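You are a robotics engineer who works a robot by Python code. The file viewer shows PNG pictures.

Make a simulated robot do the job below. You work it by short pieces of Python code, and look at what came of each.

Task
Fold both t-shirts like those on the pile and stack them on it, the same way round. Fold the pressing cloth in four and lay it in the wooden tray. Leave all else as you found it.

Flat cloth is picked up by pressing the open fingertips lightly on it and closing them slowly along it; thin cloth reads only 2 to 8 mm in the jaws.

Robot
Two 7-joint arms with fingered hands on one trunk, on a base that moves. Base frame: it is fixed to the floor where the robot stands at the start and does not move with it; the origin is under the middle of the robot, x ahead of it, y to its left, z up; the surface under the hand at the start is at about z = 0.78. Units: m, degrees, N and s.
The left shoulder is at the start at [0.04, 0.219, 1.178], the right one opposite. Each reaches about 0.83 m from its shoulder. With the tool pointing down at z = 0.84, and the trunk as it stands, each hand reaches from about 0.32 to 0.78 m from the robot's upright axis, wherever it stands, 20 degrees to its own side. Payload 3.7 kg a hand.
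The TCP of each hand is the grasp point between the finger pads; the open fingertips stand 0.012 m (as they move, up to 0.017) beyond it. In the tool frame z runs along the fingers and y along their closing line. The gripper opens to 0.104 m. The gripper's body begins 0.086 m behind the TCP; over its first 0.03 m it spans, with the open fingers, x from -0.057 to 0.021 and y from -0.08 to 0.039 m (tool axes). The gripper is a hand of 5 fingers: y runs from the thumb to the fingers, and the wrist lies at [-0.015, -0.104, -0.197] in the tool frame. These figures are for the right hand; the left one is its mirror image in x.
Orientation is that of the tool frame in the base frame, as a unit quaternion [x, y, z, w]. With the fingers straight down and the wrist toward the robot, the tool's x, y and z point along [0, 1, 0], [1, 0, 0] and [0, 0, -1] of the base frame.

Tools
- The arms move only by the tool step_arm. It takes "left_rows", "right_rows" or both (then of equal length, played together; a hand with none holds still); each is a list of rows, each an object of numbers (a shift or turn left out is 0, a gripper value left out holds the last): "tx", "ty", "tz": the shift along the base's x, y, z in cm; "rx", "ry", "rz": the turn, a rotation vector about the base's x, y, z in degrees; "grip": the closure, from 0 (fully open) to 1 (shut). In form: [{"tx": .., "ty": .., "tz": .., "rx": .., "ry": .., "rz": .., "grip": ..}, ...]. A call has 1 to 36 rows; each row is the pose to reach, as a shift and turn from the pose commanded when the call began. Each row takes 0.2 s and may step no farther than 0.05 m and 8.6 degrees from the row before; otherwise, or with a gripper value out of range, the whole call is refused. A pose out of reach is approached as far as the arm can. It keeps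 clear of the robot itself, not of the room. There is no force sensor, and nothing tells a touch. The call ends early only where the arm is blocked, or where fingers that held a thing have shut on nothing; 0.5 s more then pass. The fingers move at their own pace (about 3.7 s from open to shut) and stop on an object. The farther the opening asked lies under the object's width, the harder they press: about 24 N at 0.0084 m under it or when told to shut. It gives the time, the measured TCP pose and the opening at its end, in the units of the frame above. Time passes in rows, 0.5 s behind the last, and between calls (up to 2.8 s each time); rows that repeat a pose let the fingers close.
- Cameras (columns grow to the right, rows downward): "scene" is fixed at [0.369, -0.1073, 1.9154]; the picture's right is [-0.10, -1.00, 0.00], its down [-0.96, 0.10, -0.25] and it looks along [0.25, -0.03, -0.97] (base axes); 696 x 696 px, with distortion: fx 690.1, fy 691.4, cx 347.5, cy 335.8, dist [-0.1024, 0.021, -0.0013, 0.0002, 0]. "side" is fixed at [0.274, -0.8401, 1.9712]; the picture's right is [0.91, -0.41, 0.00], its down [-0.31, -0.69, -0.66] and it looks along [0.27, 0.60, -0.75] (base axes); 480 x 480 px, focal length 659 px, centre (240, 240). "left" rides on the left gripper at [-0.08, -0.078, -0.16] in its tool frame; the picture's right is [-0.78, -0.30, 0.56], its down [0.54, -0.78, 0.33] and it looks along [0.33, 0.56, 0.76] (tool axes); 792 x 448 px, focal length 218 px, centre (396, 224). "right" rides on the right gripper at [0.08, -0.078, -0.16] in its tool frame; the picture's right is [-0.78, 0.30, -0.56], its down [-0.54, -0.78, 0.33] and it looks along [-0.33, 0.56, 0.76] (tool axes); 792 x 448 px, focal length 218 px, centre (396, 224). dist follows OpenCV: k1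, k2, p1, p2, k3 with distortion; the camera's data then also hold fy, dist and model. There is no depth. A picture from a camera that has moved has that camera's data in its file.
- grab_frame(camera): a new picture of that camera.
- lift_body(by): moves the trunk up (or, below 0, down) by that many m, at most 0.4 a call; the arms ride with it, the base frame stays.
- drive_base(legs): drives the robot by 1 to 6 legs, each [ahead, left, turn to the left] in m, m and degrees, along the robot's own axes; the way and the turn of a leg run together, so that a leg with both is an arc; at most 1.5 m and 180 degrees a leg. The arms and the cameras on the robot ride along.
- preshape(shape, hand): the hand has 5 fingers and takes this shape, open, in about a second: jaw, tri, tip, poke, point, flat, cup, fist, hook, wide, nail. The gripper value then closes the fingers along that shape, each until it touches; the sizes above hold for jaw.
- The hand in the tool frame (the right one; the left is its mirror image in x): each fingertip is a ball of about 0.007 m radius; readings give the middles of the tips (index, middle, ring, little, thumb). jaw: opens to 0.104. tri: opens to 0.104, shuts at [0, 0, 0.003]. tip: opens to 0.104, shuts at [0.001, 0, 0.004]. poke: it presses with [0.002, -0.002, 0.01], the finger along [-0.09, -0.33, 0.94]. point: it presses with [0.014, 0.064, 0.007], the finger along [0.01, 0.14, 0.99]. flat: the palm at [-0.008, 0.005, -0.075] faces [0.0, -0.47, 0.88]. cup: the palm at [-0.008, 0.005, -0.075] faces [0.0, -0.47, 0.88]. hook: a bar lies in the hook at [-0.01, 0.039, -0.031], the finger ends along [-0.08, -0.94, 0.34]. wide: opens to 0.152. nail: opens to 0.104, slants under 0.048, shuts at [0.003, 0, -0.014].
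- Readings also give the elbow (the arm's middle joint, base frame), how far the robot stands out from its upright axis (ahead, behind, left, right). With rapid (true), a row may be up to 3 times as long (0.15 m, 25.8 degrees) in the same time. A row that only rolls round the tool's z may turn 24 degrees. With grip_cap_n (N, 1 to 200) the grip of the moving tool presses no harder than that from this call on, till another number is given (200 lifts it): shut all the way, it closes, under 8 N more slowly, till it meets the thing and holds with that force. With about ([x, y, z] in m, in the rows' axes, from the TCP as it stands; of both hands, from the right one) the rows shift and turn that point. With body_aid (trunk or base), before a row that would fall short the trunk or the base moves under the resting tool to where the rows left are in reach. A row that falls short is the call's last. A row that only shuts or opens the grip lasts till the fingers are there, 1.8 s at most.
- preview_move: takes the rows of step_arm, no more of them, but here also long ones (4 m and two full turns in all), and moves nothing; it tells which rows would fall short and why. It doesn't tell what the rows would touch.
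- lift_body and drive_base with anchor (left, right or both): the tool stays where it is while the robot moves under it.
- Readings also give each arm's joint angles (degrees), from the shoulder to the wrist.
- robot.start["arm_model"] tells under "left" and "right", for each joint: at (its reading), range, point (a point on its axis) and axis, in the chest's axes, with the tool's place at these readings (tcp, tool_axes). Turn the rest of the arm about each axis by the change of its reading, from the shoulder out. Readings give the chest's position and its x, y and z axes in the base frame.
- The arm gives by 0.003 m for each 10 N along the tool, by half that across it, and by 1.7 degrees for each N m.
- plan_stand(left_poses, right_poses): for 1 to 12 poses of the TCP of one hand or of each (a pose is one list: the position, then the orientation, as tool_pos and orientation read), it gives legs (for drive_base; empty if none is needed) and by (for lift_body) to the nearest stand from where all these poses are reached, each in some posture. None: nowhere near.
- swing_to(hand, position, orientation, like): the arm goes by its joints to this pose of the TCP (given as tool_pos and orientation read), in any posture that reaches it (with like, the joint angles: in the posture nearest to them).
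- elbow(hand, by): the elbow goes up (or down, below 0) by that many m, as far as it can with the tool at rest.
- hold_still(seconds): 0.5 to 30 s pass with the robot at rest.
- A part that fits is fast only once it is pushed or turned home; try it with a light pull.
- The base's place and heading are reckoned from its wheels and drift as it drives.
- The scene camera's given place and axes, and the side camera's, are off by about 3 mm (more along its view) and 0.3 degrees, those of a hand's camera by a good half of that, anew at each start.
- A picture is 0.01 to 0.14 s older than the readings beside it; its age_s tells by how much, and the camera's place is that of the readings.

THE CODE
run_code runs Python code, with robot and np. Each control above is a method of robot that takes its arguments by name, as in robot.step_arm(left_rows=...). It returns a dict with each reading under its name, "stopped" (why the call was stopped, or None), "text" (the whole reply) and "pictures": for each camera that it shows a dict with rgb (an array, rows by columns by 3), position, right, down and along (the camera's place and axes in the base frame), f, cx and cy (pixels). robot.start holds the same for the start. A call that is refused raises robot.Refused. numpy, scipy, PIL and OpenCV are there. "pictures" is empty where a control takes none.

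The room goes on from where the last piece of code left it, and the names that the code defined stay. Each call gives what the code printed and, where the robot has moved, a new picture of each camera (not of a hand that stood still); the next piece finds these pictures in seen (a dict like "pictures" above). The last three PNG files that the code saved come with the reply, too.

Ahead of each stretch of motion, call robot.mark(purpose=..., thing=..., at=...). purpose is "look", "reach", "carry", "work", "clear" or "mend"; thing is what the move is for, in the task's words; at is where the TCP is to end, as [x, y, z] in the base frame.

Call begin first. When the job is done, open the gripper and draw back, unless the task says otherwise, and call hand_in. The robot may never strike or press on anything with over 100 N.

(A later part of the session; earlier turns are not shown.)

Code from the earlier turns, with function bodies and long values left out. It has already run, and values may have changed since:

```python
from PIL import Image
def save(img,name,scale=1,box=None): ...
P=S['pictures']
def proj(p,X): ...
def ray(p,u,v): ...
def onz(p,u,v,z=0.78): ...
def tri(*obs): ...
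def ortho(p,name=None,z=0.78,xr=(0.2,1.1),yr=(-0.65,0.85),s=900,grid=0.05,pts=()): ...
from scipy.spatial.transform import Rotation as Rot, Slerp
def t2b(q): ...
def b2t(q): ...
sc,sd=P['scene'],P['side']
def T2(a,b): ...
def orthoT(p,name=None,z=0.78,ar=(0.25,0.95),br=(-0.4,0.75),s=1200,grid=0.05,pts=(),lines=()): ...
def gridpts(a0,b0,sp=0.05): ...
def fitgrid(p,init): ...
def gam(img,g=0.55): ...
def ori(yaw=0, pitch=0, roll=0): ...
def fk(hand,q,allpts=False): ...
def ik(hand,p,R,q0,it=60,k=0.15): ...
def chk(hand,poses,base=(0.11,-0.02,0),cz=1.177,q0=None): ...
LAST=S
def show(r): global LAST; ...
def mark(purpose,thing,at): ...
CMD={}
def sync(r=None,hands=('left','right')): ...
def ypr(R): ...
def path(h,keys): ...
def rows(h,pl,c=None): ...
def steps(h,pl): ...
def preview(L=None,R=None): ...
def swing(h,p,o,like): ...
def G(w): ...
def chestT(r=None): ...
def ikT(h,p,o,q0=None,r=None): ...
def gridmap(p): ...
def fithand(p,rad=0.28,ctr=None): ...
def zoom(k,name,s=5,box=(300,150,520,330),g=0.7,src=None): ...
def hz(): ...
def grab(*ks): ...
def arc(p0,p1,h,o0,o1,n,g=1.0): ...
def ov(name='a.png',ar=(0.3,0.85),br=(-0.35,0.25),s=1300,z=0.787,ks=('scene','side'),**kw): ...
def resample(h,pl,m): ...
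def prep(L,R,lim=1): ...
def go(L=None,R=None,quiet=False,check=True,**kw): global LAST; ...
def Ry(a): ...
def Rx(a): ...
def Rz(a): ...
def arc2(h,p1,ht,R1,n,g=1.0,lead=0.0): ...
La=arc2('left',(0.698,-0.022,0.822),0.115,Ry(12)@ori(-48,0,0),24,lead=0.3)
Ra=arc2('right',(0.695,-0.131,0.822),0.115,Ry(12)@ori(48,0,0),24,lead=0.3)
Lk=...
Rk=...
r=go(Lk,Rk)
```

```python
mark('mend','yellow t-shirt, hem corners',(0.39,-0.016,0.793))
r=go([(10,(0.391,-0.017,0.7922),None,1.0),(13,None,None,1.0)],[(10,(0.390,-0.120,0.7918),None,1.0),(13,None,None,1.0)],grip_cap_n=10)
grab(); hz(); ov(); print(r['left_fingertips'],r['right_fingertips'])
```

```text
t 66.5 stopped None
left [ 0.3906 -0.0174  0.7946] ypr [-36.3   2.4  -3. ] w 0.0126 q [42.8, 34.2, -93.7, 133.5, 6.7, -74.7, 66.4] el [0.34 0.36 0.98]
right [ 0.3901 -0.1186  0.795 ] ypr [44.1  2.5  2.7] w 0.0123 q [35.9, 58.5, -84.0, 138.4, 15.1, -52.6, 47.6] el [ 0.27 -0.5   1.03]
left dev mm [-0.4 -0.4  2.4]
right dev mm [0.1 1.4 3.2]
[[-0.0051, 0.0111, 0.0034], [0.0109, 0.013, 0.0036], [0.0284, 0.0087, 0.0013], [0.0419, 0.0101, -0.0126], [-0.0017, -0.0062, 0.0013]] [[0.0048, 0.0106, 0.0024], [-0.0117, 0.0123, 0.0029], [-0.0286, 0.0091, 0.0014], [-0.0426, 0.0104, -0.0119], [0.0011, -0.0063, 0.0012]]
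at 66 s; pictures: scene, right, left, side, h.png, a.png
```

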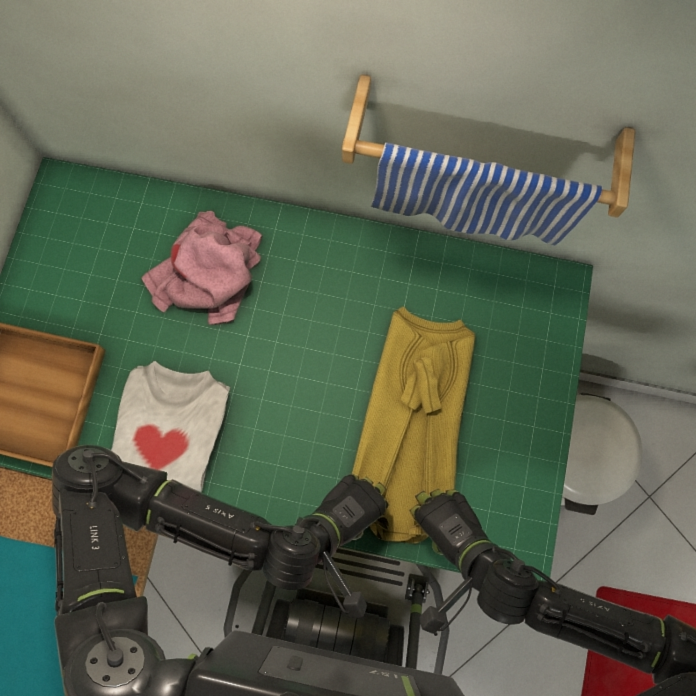

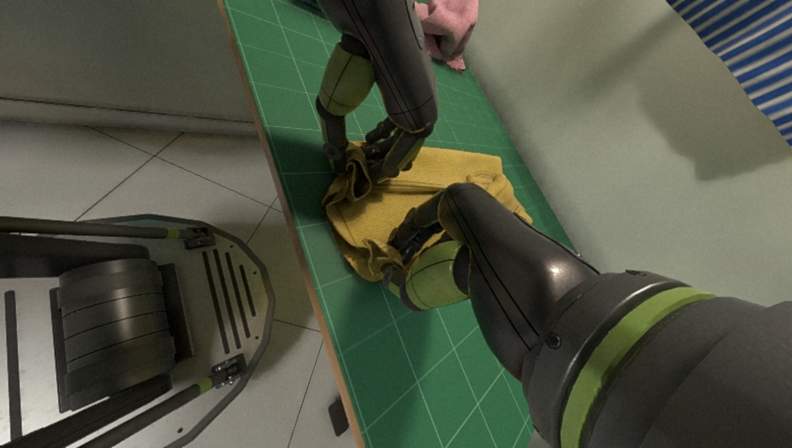

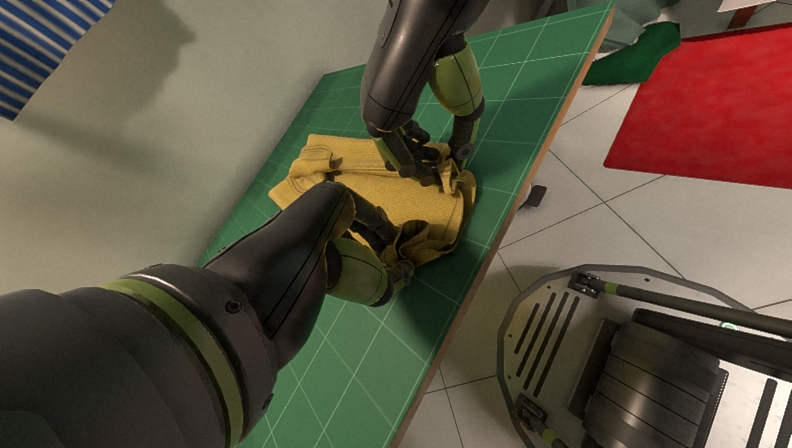

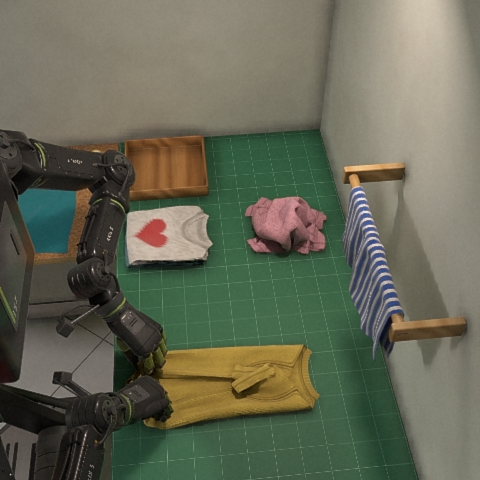

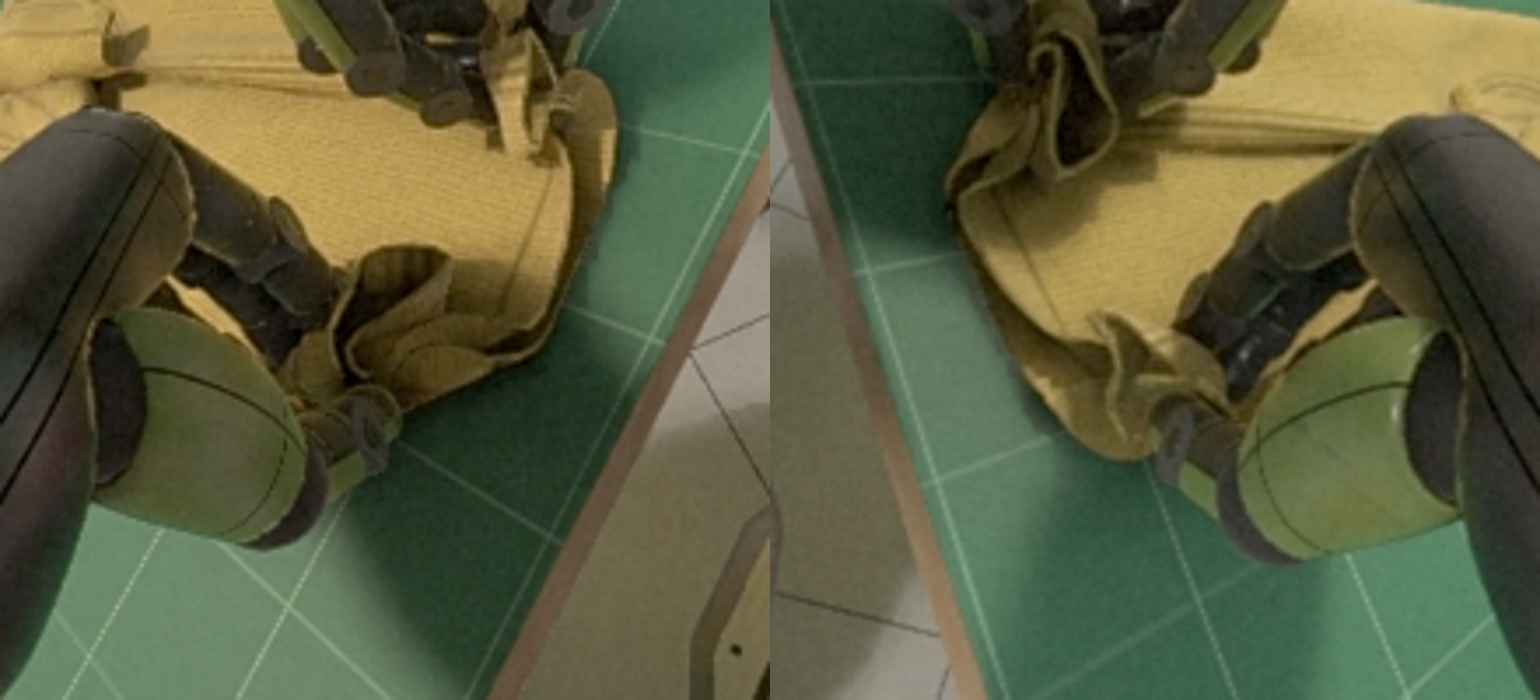

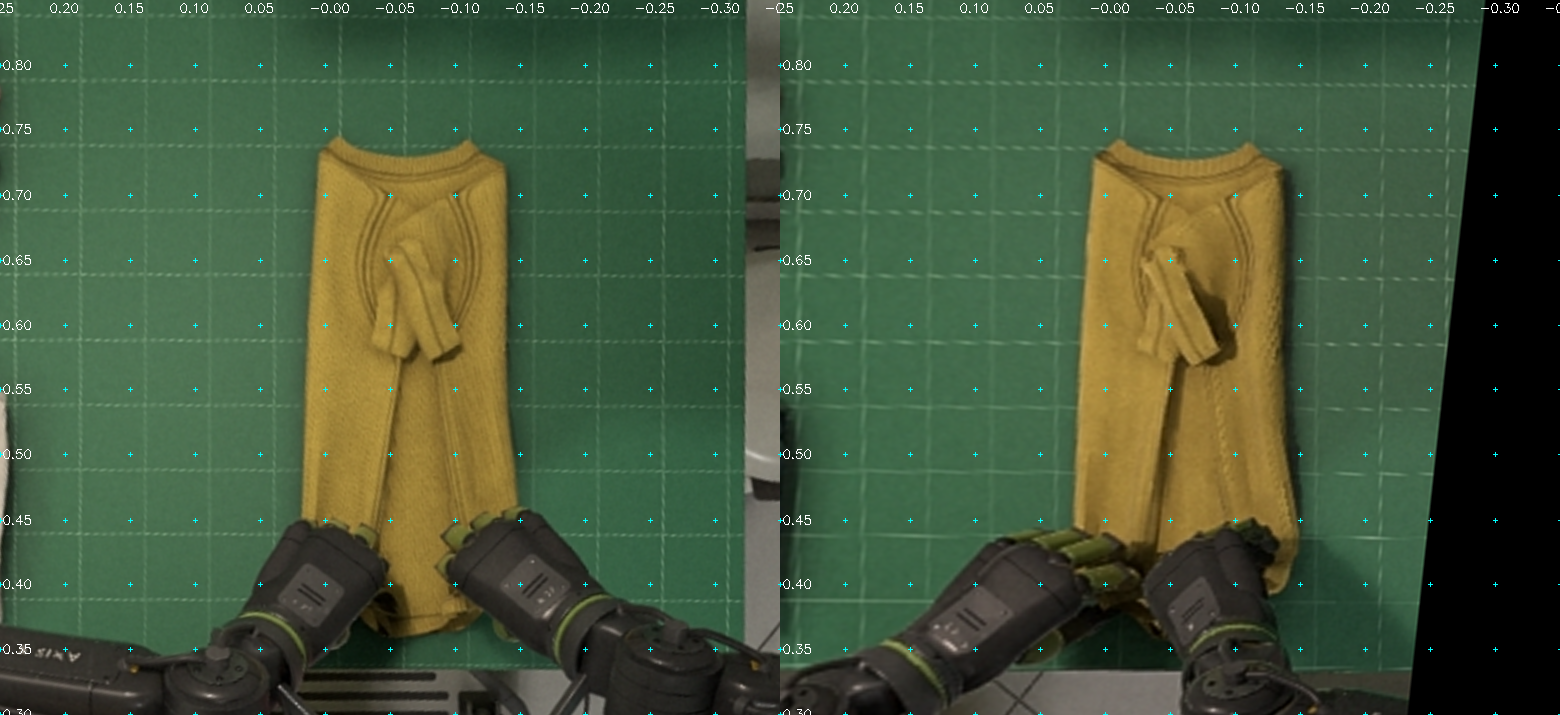

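```python
La=arc2('left',(0.668,-0.016,0.824),0.11,Ry(14)@ori(-40,0,-3),22,lead=0.3)
Ra=arc2('right',(0.665,-0.130,0.824),0.11,Ry(14)@ori(44,0,3),22,lead=0.3)
mark('work','yellow t-shirt, fold in half',(0.668,-0.016,0.824))
r=go(La,Ra)
grab(); hz(); ov()
```

```text
t 71.3 stopped None
left [ 0.6682 -0.017   0.8236] ypr [-40.8 -10.7 -12. ] w 0.0119 q [64.3, 17.1, -73.4, 67.9, 71.3, -60.5, 10.0] el [0.44 0.27 1.05]
right [ 0.6646 -0.1301  0.8231] ypr [45.  -9.9 12.6] w 0.0042 q [64.8, 31.4, -75.0, 72.3, 84.3, -58.8, -5.9] el [ 0.41 -0.39  1.06]
left dev mm [ 0.2 -1.  -0.4]
right dev mm [-0.4 -0.1 -0.9]
at 71 s; pictures: scene, right, left, side, h.png, a.png
```

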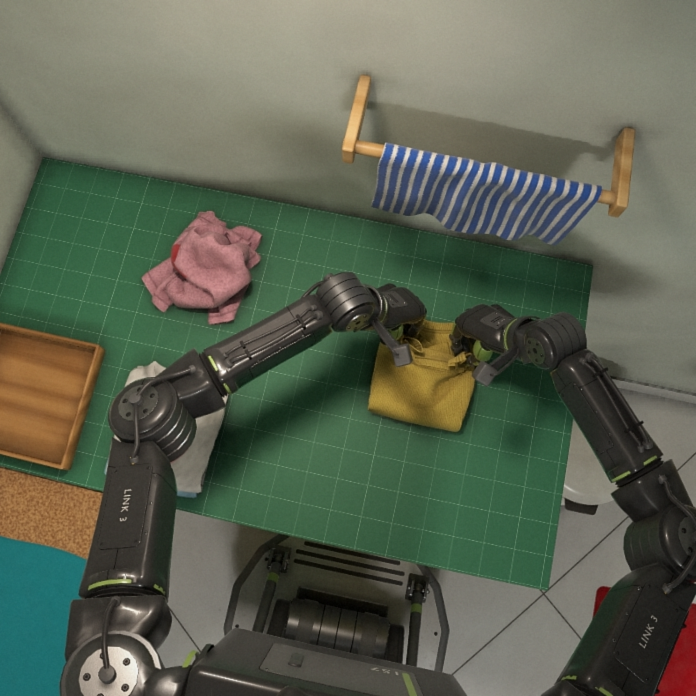

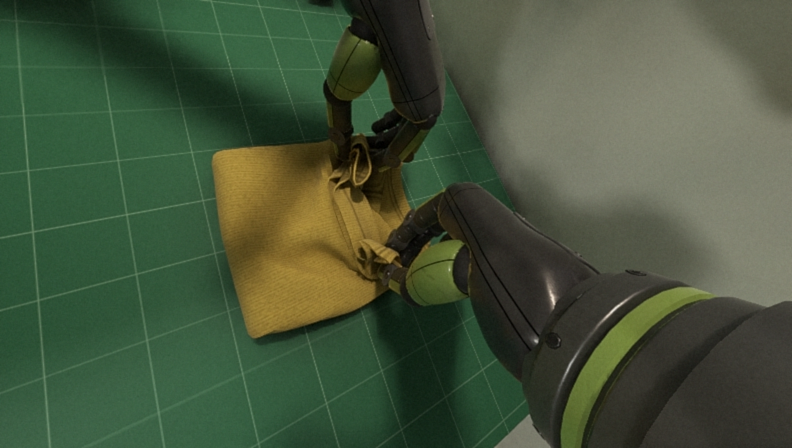

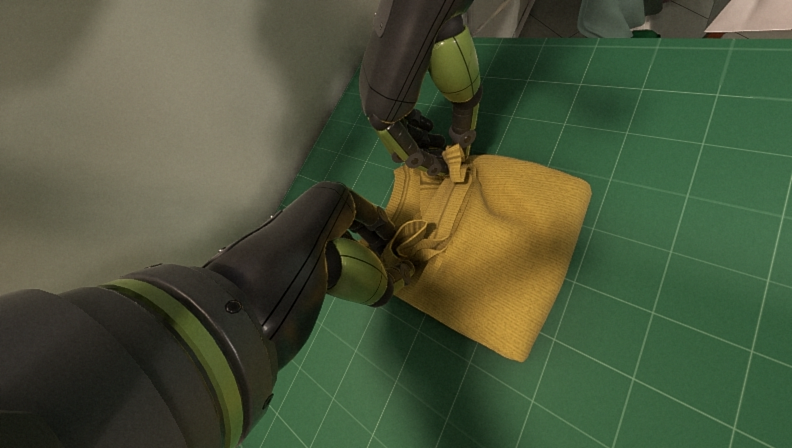

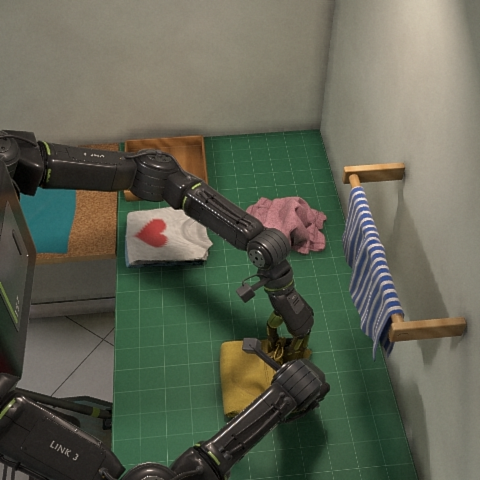

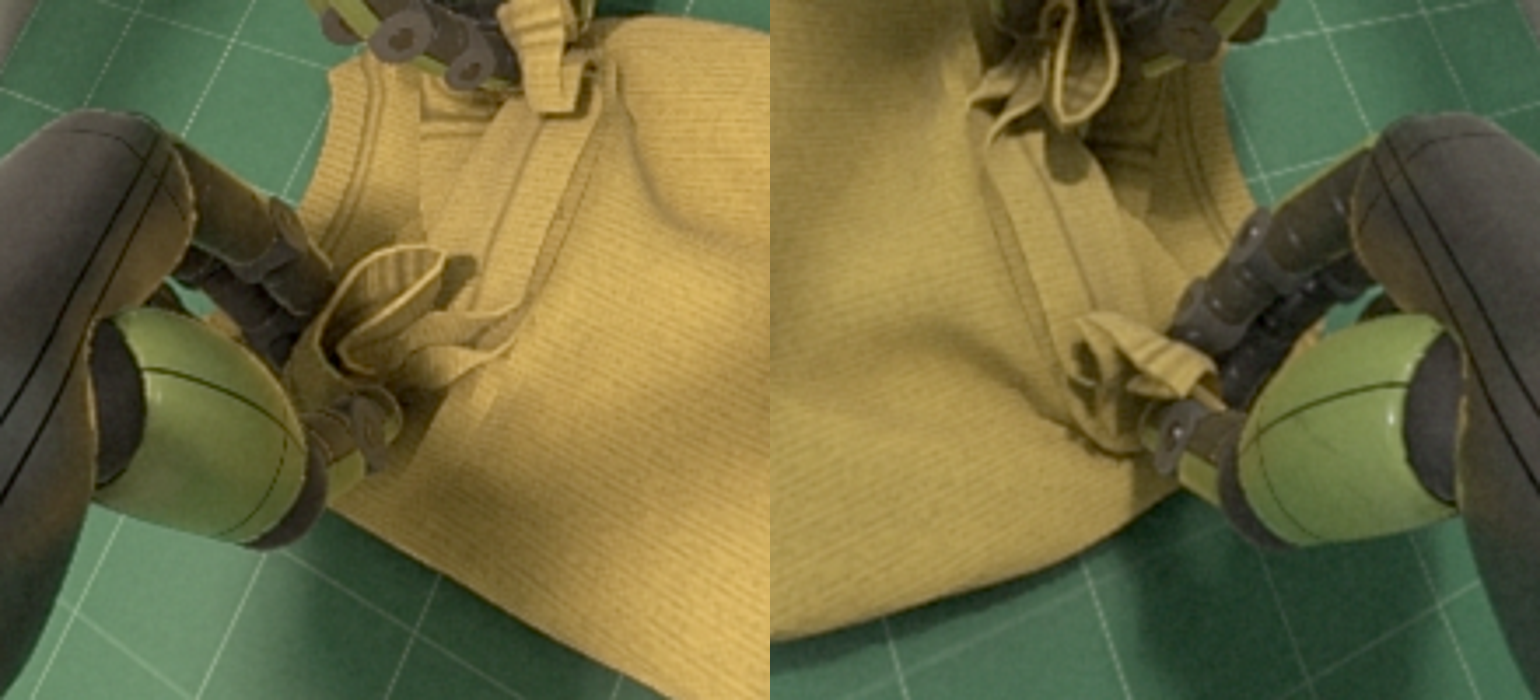

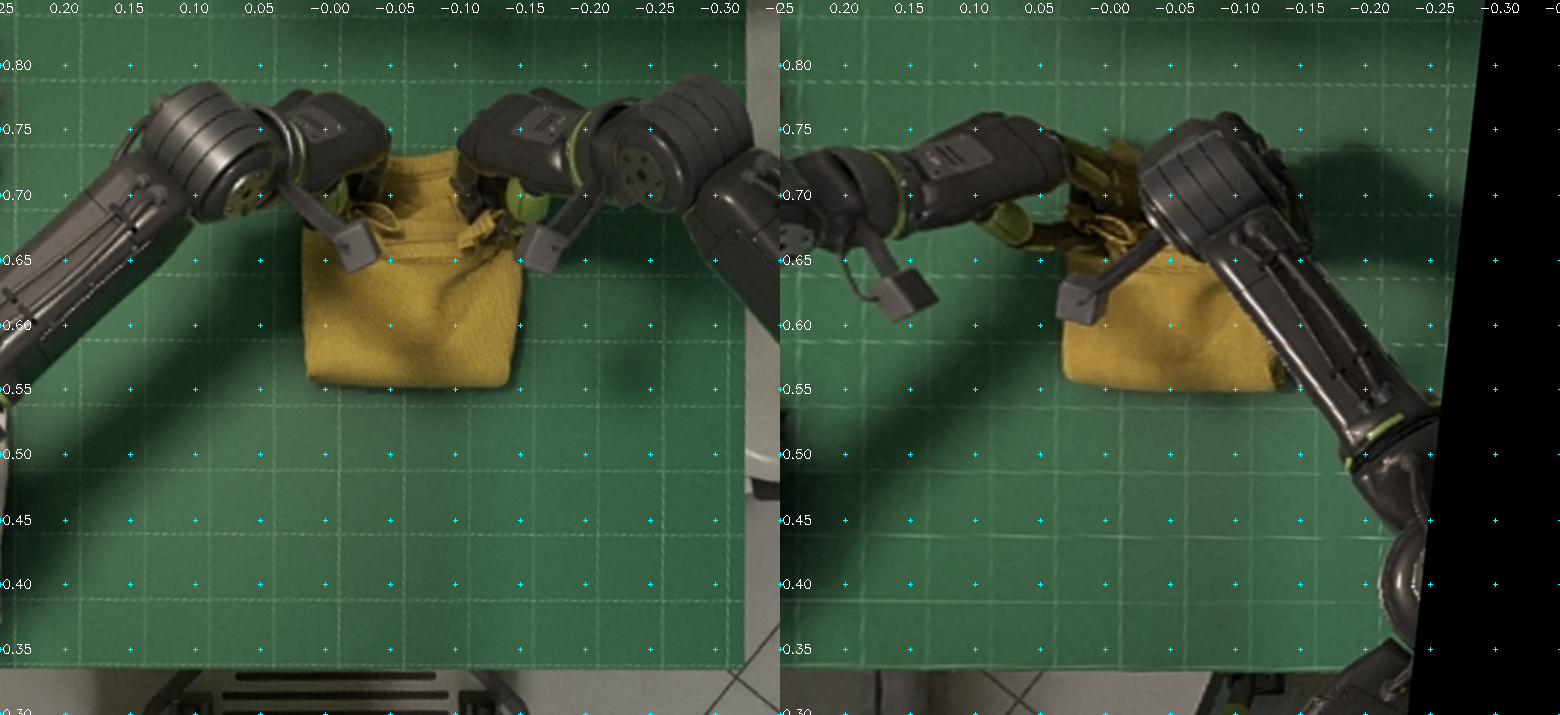

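```python
Lk=[(2,(0.668,-0.016,0.818),None,1.0),(6,(0.676,-0.019,0.814),(-34,3,-9),G(0.032)),(13,(0.752,-0.012,0.813),(-32,6,-9),None),(17,(0.755,0.005,0.865),(-30,6,-6),G(0.036))]
Rk=[(2,(0.665,-0.130,0.818),None,1.0),(6,(0.672,-0.127,0.814),(38,3,9),G(0.032)),(13,(0.748,-0.128,0.813),(36,6,9),None),(17,(0.745,-0.15,0.865),(36,6,6),G(0.036))]
mark('clear','yellow t-shirt, hem',(0.755,0.005,0.865))
r=go(Lk,Rk)
grab(); hz(); ov()
```

```text
t 75.1 stopped None
left [0.7548 0.0053 0.8643] ypr [-30.    5.9  -6.1] w 0.0353 q [66.4, 20.3, -72.9, 67.8, 59.3, -46.1, 19.1] el [0.44 0.29 1.06]
right [ 0.7451 -0.15    0.8642] ypr [36.   6.1  6. ] w 0.0342 q [65.5, 33.8, -71.7, 70.9, 78.1, -44.2, -3.9] el [ 0.41 -0.4   1.07]
left dev mm [-0.2  0.3 -0.7]
right dev mm [ 0.1  0.  -0.8]
at 75 s; pictures: scene, right, left, side, h.png, a.png
```

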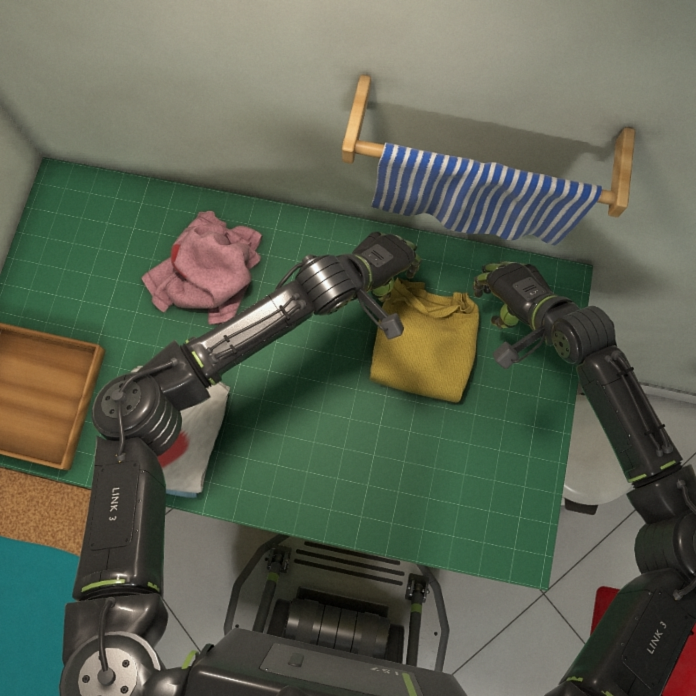

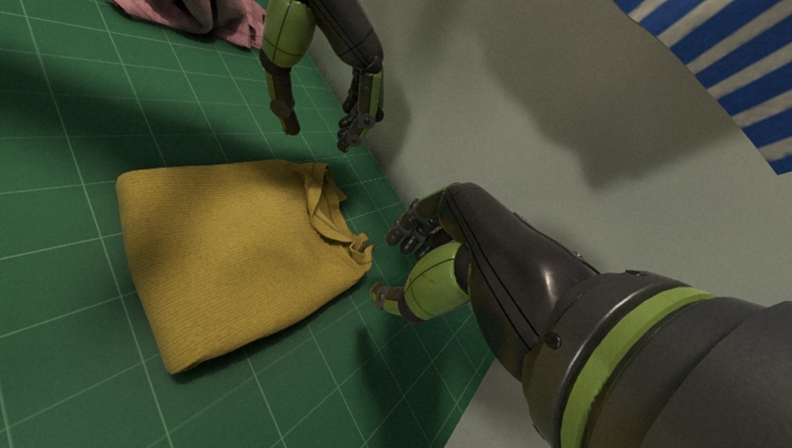

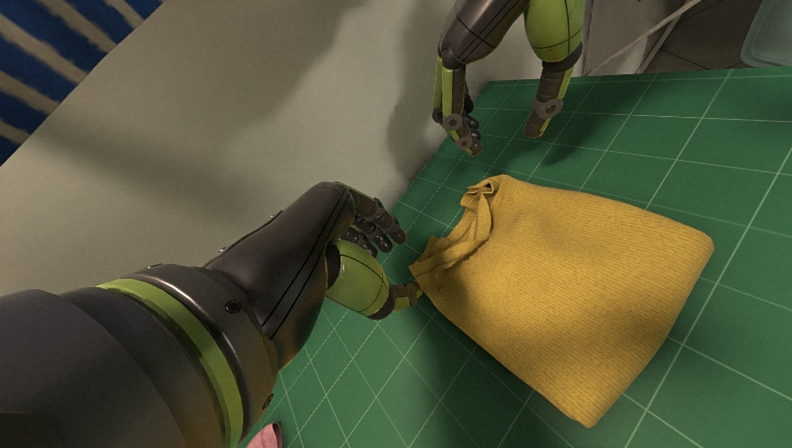

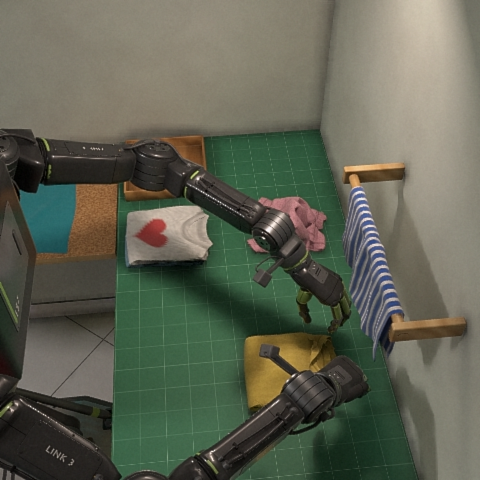

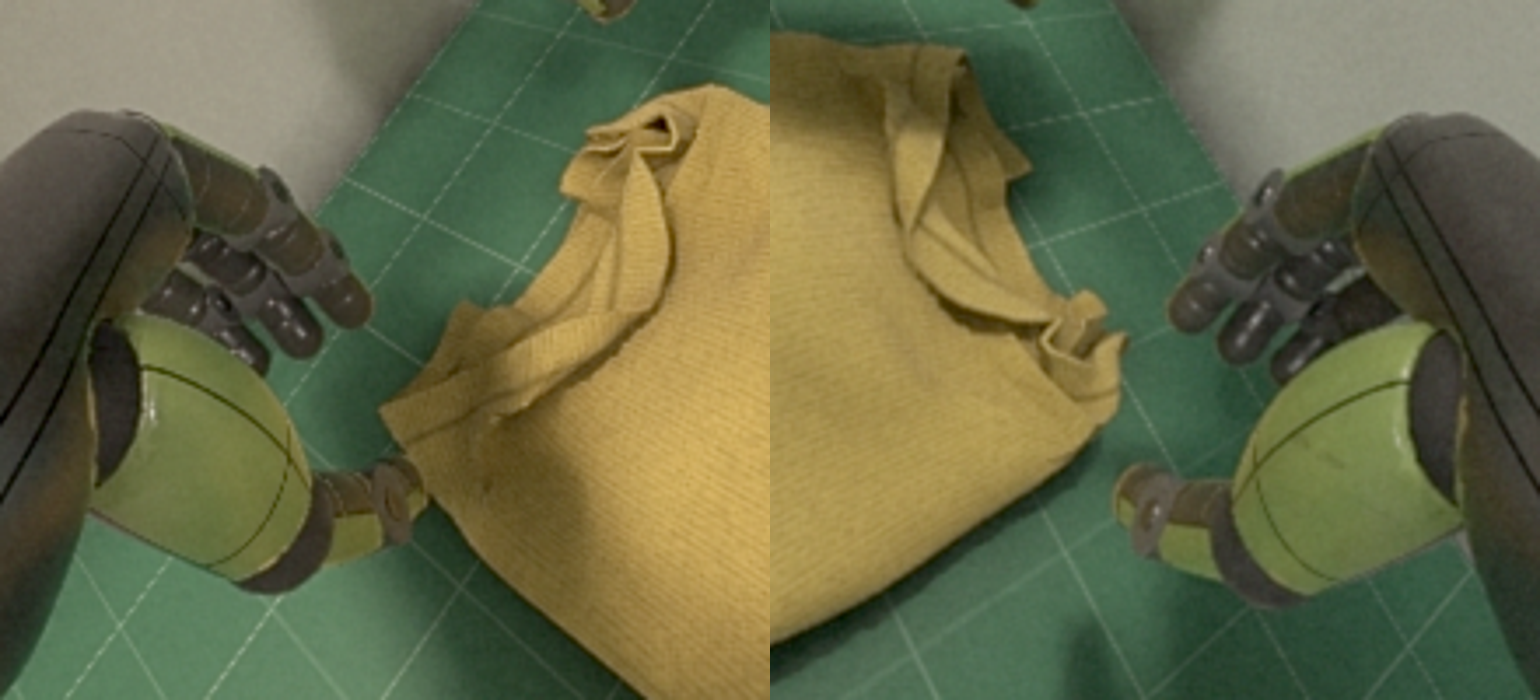

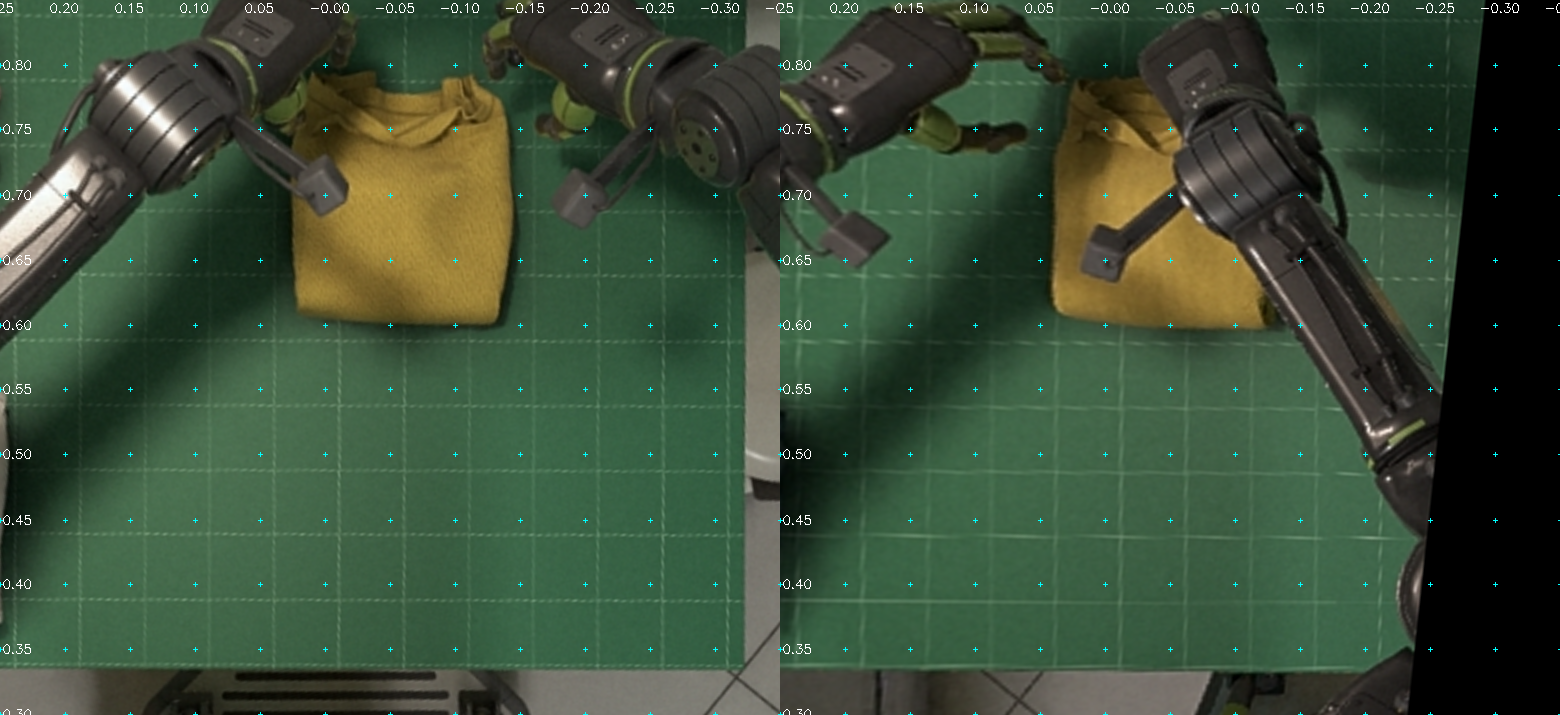

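```python
# pile height from heart tip in scene & side at an earlier unobstructed view
grab('scene','side')
ims=[]
for p in (P['left'],P['right'],seen['side']):
    orthoT(p,'tmp.bmp',z=0.808,ar=(0.32,0.60),br=(0.21,0.45),s=2100,grid=0.02); ims.append(np.array(Image.open('tmp.bmp')))
Image.fromarray(np.hstack(ims)).save('a.png')
print('heart tip',b2t(tri((sc,156.5,473),(seen['side'],134.5,237))[0]))
save(gam(seen['side']['rgb']),'b.png',9,(115,195,225,275))
q=LAST['left_joint angles']
for p,o in [((0.62,-0.057,0.795),(0,12,0)),((0.62,-0.057,0.795),(0,30,0)),((0.62,-0.04,1.03),(0,10,0)),((0.58,0.1,1.05),(-60,0,0)),((0.56,0.25,1.05),(-120,-10,0)),((0.56,0.33,1.03),(-180,-20,0)),((0.50,0.33,0.96),(-180,-30,0)),((0.42,0.33,0.89),(-180,-30,0)),((0.375,0.33,0.825),(-180,-30,0)),((0.33,0.33,0.84),(-180,-30,0))]:
    q,ep,er=ikT('left',p,o,q); c,Rc=chestT(); pts=fk('left',q,True)[2]@Rc.T+c
    print(p,o,q.round(0),round(ep,3),round(er,1),'elbow',pts[3].round(2),'wrist',pts[5].round(2))
```

```text
heart tip [0.38308083 0.31823396 0.8192    ]
(0.62, -0.057, 0.795) (0, 12, 0) [ 42.  10. -73.  92.  -4. -82.  74.] 0.0 0.0 elbow [0.38 0.23 0.95] wrist [ 0.48 -0.04  0.97]
(0.62, -0.057, 0.795) (0, 30, 0) [ 27.   8. -68.  93. -35. -73.  75.] 0.0 0.0 elbow [0.31 0.23 0.9 ] wrist [ 0.43 -0.04  0.91]
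(0.62, -0.04, 1.03) (0, 10, 0) [  77.   13.  -71.  107.   33. -103.   77.] 0.0 0.0 elbow [0.47 0.25 1.11] wrist [ 0.48 -0.03  1.21]
(0.58, 0.1, 1.05) (-60, 0, 0) [ 81.  49. -65. 109.  91. -72.  -0.] 0.0 0.0 elbow [0.38 0.43 1.15] wrist [0.54 0.2  1.25]
(0.56, 0.25, 1.05) (-120, -10, 0) [ 96.  55. -83.  89. 120. -98. -81.] 0.0 0.0 elbow [0.36 0.45 1.2 ] wrist [0.61 0.3  1.26]
(0.56, 0.33, 1.03) (-180, -20, 0) [ 108.   59. -101.   93.  109. -108. -144.] 0.0 0.0 elbow [0.34 0.46 1.23] wrist [0.59 0.31 1.25]
(0.5, 0.33, 0.96) (-180, -30, 0) [  92.   75.  -91.  118.   96.  -95. -136.] 0.0 0.0 elbow [0.27 0.5  1.18] wrist [0.49 0.31 1.18]
(0.42, 0.33, 0.89) (-180, -30, 0) [  68.   86.  -83.  133.   84.  -85. -133.] 0.0 0.0 elbow [0.2  0.52 1.16] wrist [0.41 0.31 1.11]
(0.375, 0.33, 0.825) (-180, -30, 0) [  46.   88.  -78.  136.   71.  -73. -130.] 0.0 0.0 elbow [0.19 0.52 1.16] wrist [0.37 0.31 1.05]
(0.33, 0.33, 0.84) (-180, -30, 0) [  32.   97.  -69.  142.   68.  -68. -127.] 0.014 2.0 elbow [0.16 0.52 1.2 ] wrist [0.33 0.32 1.06]
at 75 s; pictures: a.png, b.png
```

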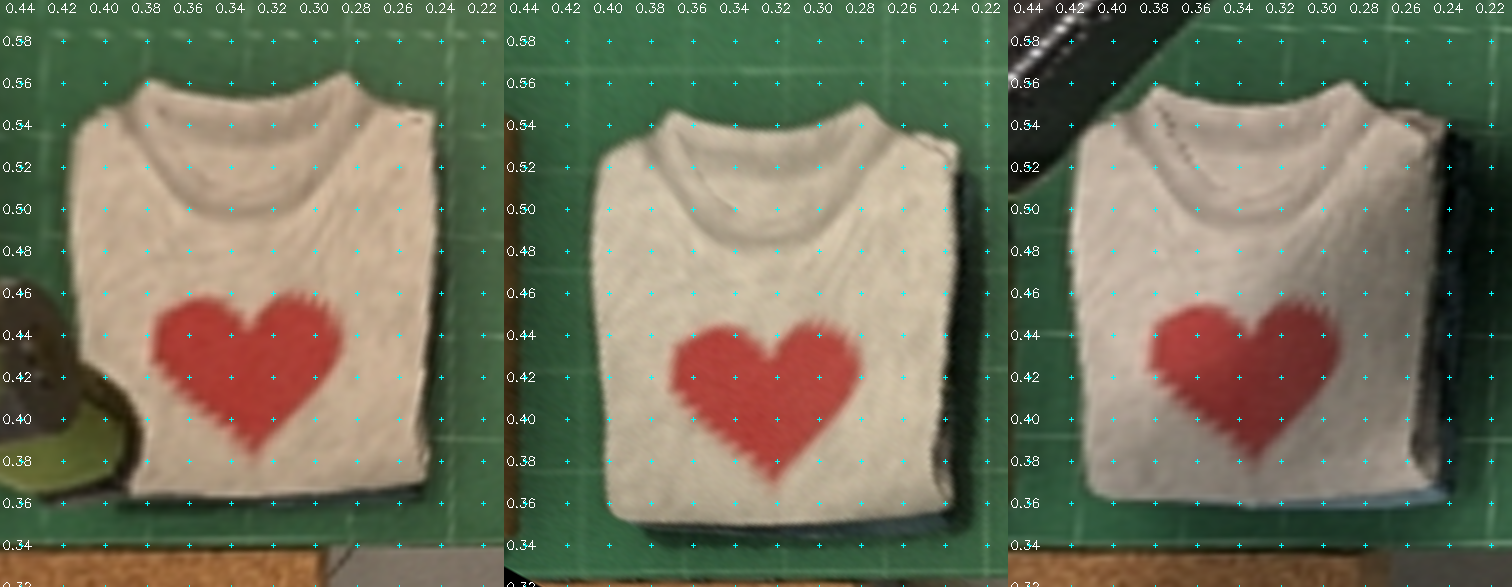

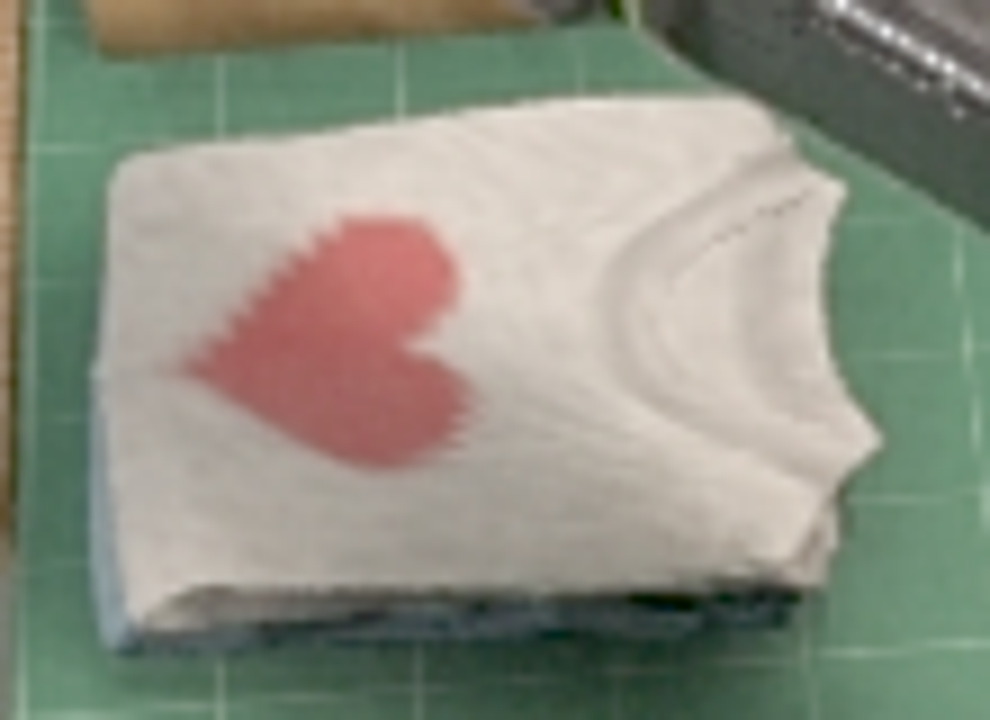

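```python
def pv(h,poses):
    t=robot.preview_move(**{h+'_rows':rows(h,[(np.array(p,float),ori(*o) if len(np.shape(o))==1 else o,CMD[h]['g']) for p,o in poses])})['text']; print(t.split('\n')[0] if 'every row' in t else t)
seq=[((0.66,-0.03,0.87),(-10,8,0)),((0.62,-0.06,0.795),(0,12,0)),((0.62,-0.06,0.795),(0,28,0)),((0.62,-0.05,0.92),(0,10,0)),((0.61,-0.03,1.03),(-10,0,0)),((0.59,0.08,1.05),(-50,-10,0)),((0.57,0.18,1.05),(-90,-20,0)),((0.56,0.26,1.05),(-135,-30,0)),((0.55,0.325,1.04),(-180,-35,0)),((0.50,0.325,0.98),(-180,-35,0)),((0.43,0.325,0.92),(-180,-35,0)),((0.378,0.325,0.84),(-180,-35,0)),((0.35,0.325,0.845),(-180,-35,0)),((0.35,0.325,0.90),(-180,-30,0))]
pv('left',seq)
orthoT(seen['left'],'a.png',z=0.795,ar=(0.56,0.82),br=(-0.18,0.06),s=3000,grid=0.02); print(fithand(seen['left'],ctr=(0.62,-0.06)))
```

```text
left hand would fall short: row 14 (row 14: joint 4 at its end (1 is at the shoulder); short by 0.056 m and 5.0 degrees; the last pose is in reach with the trunk moved by 0.05 m; with body_aid the robot looks for a place from which the rows are in reach)
left fingertips at the last pose, as now bent (base frame): [[0.415, 0.215, 0.884], [0.41, 0.199, 0.884], [0.403, 0.183, 0.886], [0.391, 0.171, 0.897], [0.455, 0.196, 0.91]]
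(array([ 5.000e-04, -5.700e-03, -3.500e-03,  7.817e-01,  6.900e-03,
       -2.000e-04]), -3.51)
at 75 s; pictures: scene, side, a.png
```

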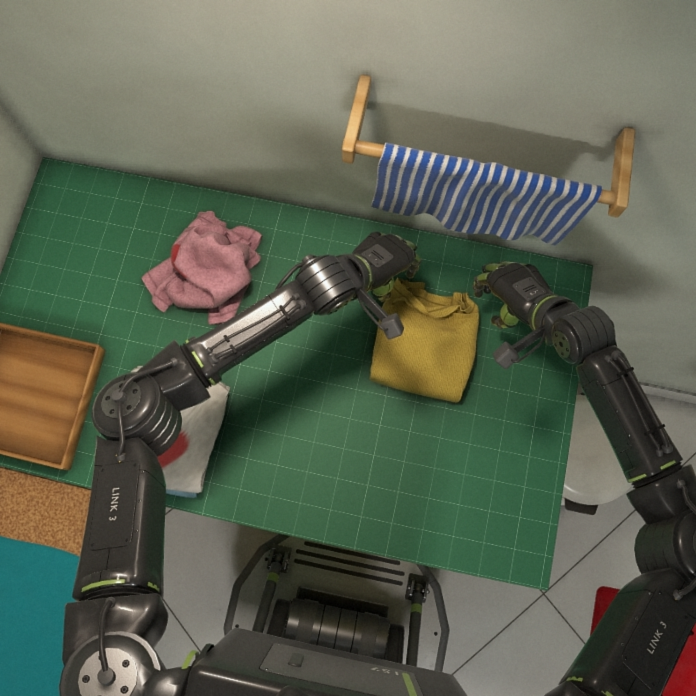

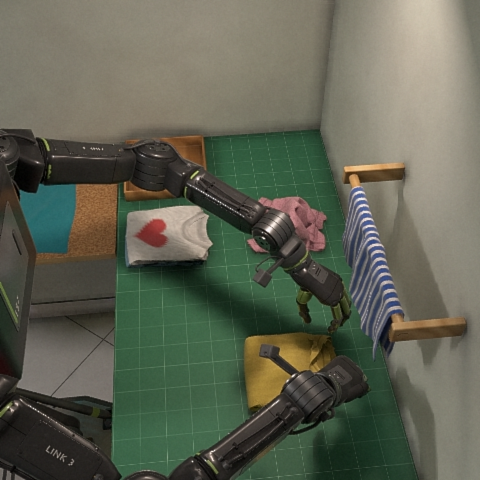

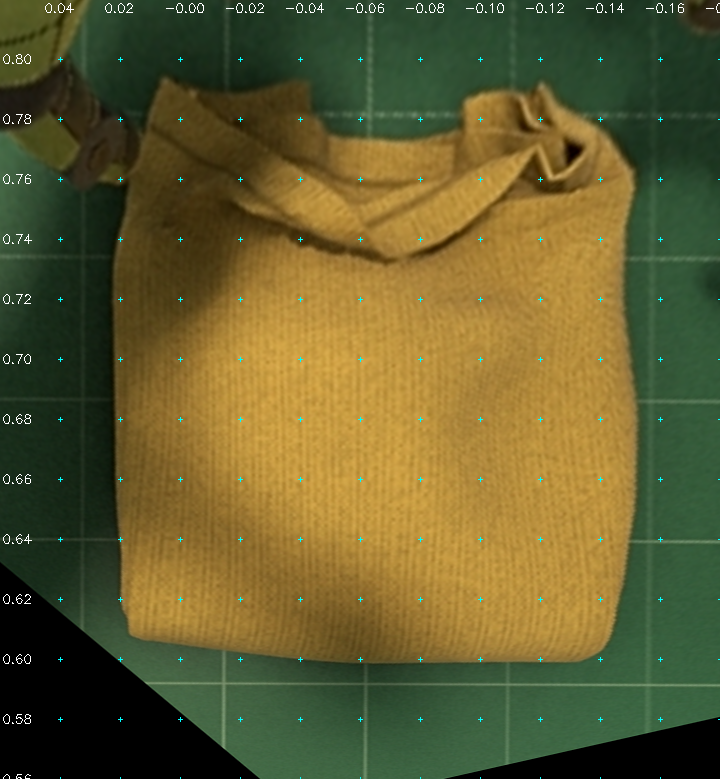

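```python
Lk=[(6,(0.65,-0.04,0.868),(-10,10,0),G(0.042)),(11,(0.615,-0.066,0.828),(0,13,0),None),(14,(0.615,-0.066,0.805),None,None),(16,(0.615,-0.066,0.7968),None,G(0.042))]
Rk=[(8,(0.66,-0.28,0.90),(45,8,3),None),(16,(0.60,-0.31,0.93),(55,10,0),None)]
mark('reach','folded yellow t-shirt',(0.615,-0.066,0.797))
r=go(Lk,Rk)
grab('left','right'); hz(); print(r['left_fingertips'])
```

```text
t 79.7 stopped None
left [ 0.6147 -0.067   0.8011] ypr [-0.1 12.9 -0. ] w 0.0434 q [50.2, 10.2, -83.0, 93.2, 1.4, -83.1, 83.1] el [0.4  0.24 0.98]
right [ 0.5999 -0.3095  0.9304] ypr [55.   9.9  0.2] w 0.0342 q [55.5, 71.3, -60.2, 99.0, 108.1, -49.6, -41.5] el [ 0.26 -0.53  1.12]
left dev mm [-0.3 -1.   4.3]
right dev mm [-0.1  0.5  0.4]
[[-0.0048, 0.0283, 0.0036], [0.0099, 0.0288, 0.0039], [0.0264, 0.0284, 0.0003], [0.0421, 0.031, -0.0124], [0.0, -0.029, 0.0032]]
at 80 s; pictures: scene, right, left, side, h.png
```

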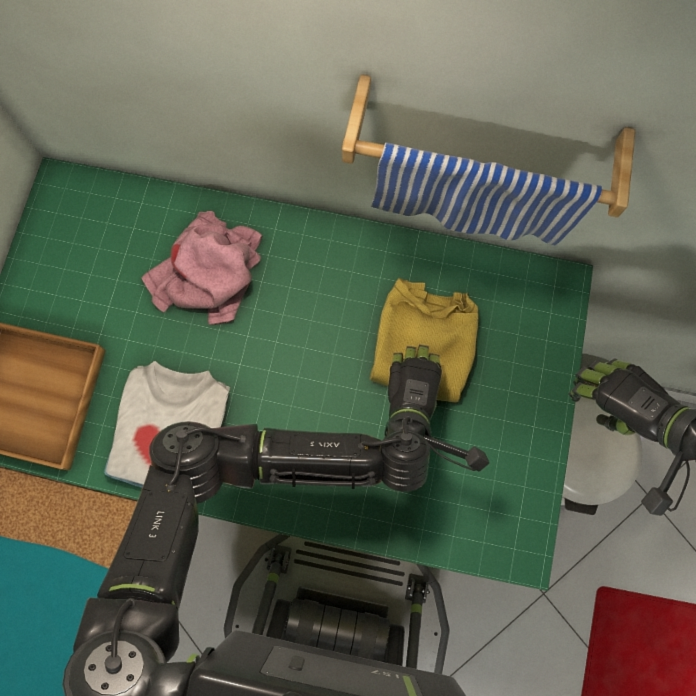

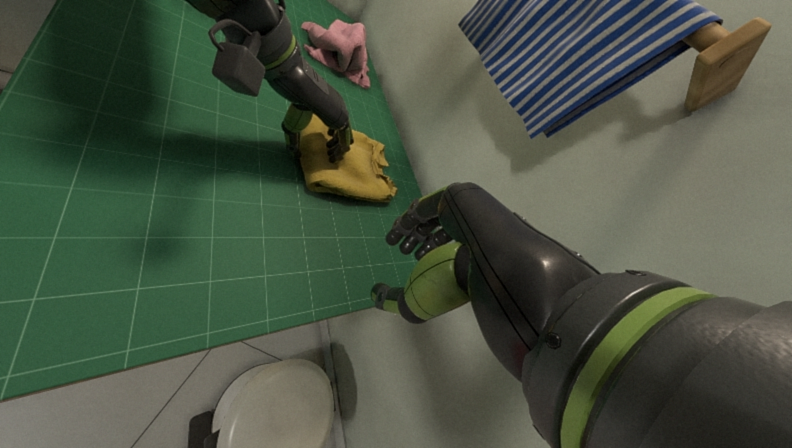

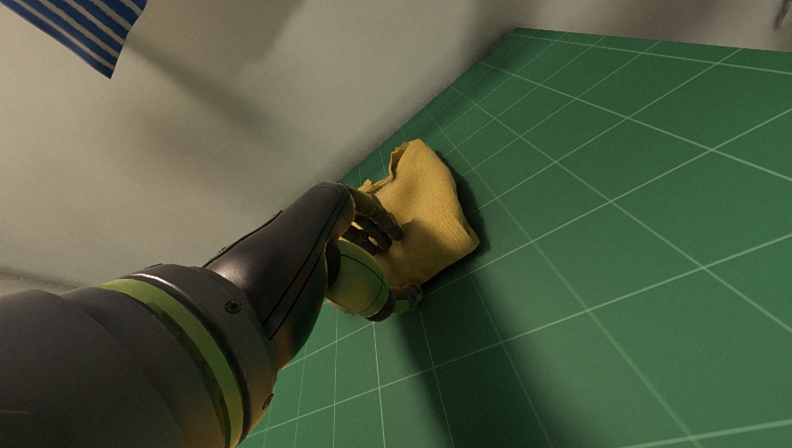

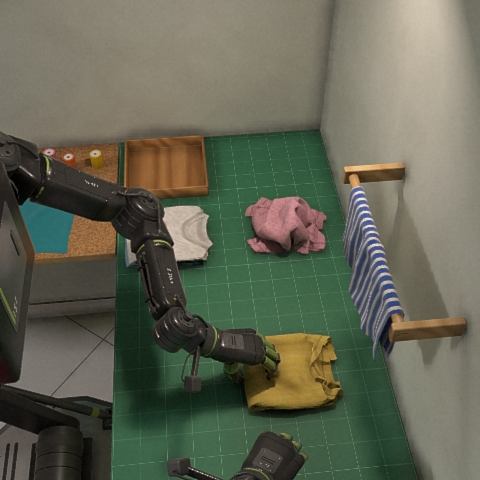

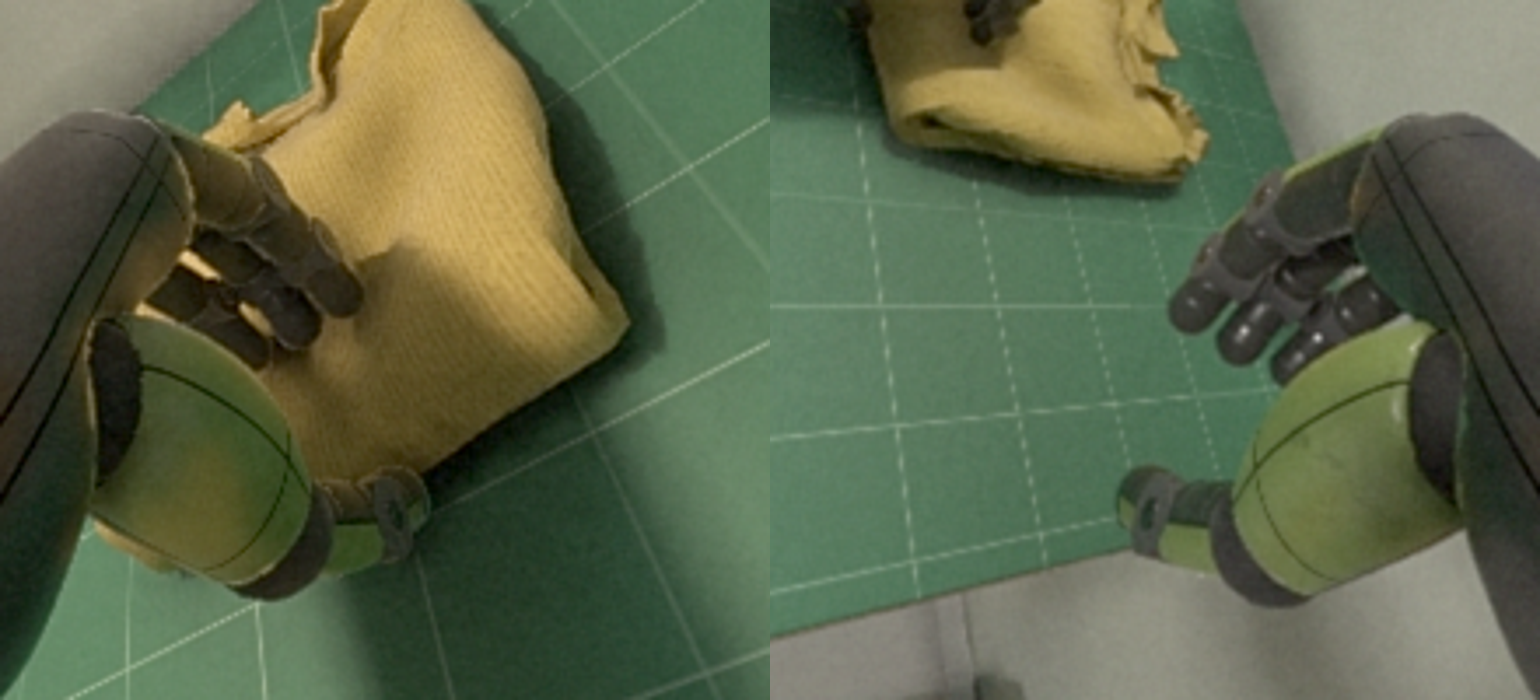

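```python
mark('reach','folded yellow t-shirt',(0.622,-0.066,0.798))
r=go([(2,(0.616,-0.066,0.7985),(0,14,0),None),(10,(0.623,-0.066,0.7975),(0,26,0),1.0),(13,None,None,1.0)],grip_cap_n=12)
grab('left','right'); hz(); print(r['left_fingertips']); zoom('right','b.png',7,(260,80,420,220))
```

```text
t 82.5 stopped None
left [ 0.6224 -0.0667  0.7978] ypr [ 0.  26.2  0.2] w 0.0141 q [48.2, 10.4, -89.6, 92.4, -15.2, -82.5, 91.7] el [0.39 0.24 0.97]
right [ 0.5999 -0.3097  0.9302] ypr [55.1  9.9  0.2] w 0.0342 q [55.4, 71.5, -60.2, 99.2, 108.2, -49.6, -41.5] el [ 0.26 -0.53  1.12]
left dev mm [-0.6 -0.7  0.3]
[[-0.0054, 0.0118, 0.0031], [0.0104, 0.0111, 0.0027], [0.0277, 0.0097, 0.0007], [0.0426, 0.012, -0.012], [-0.0016, -0.0043, -0.0004]]
at 83 s; pictures: scene, left, side, h.png, b.png
```

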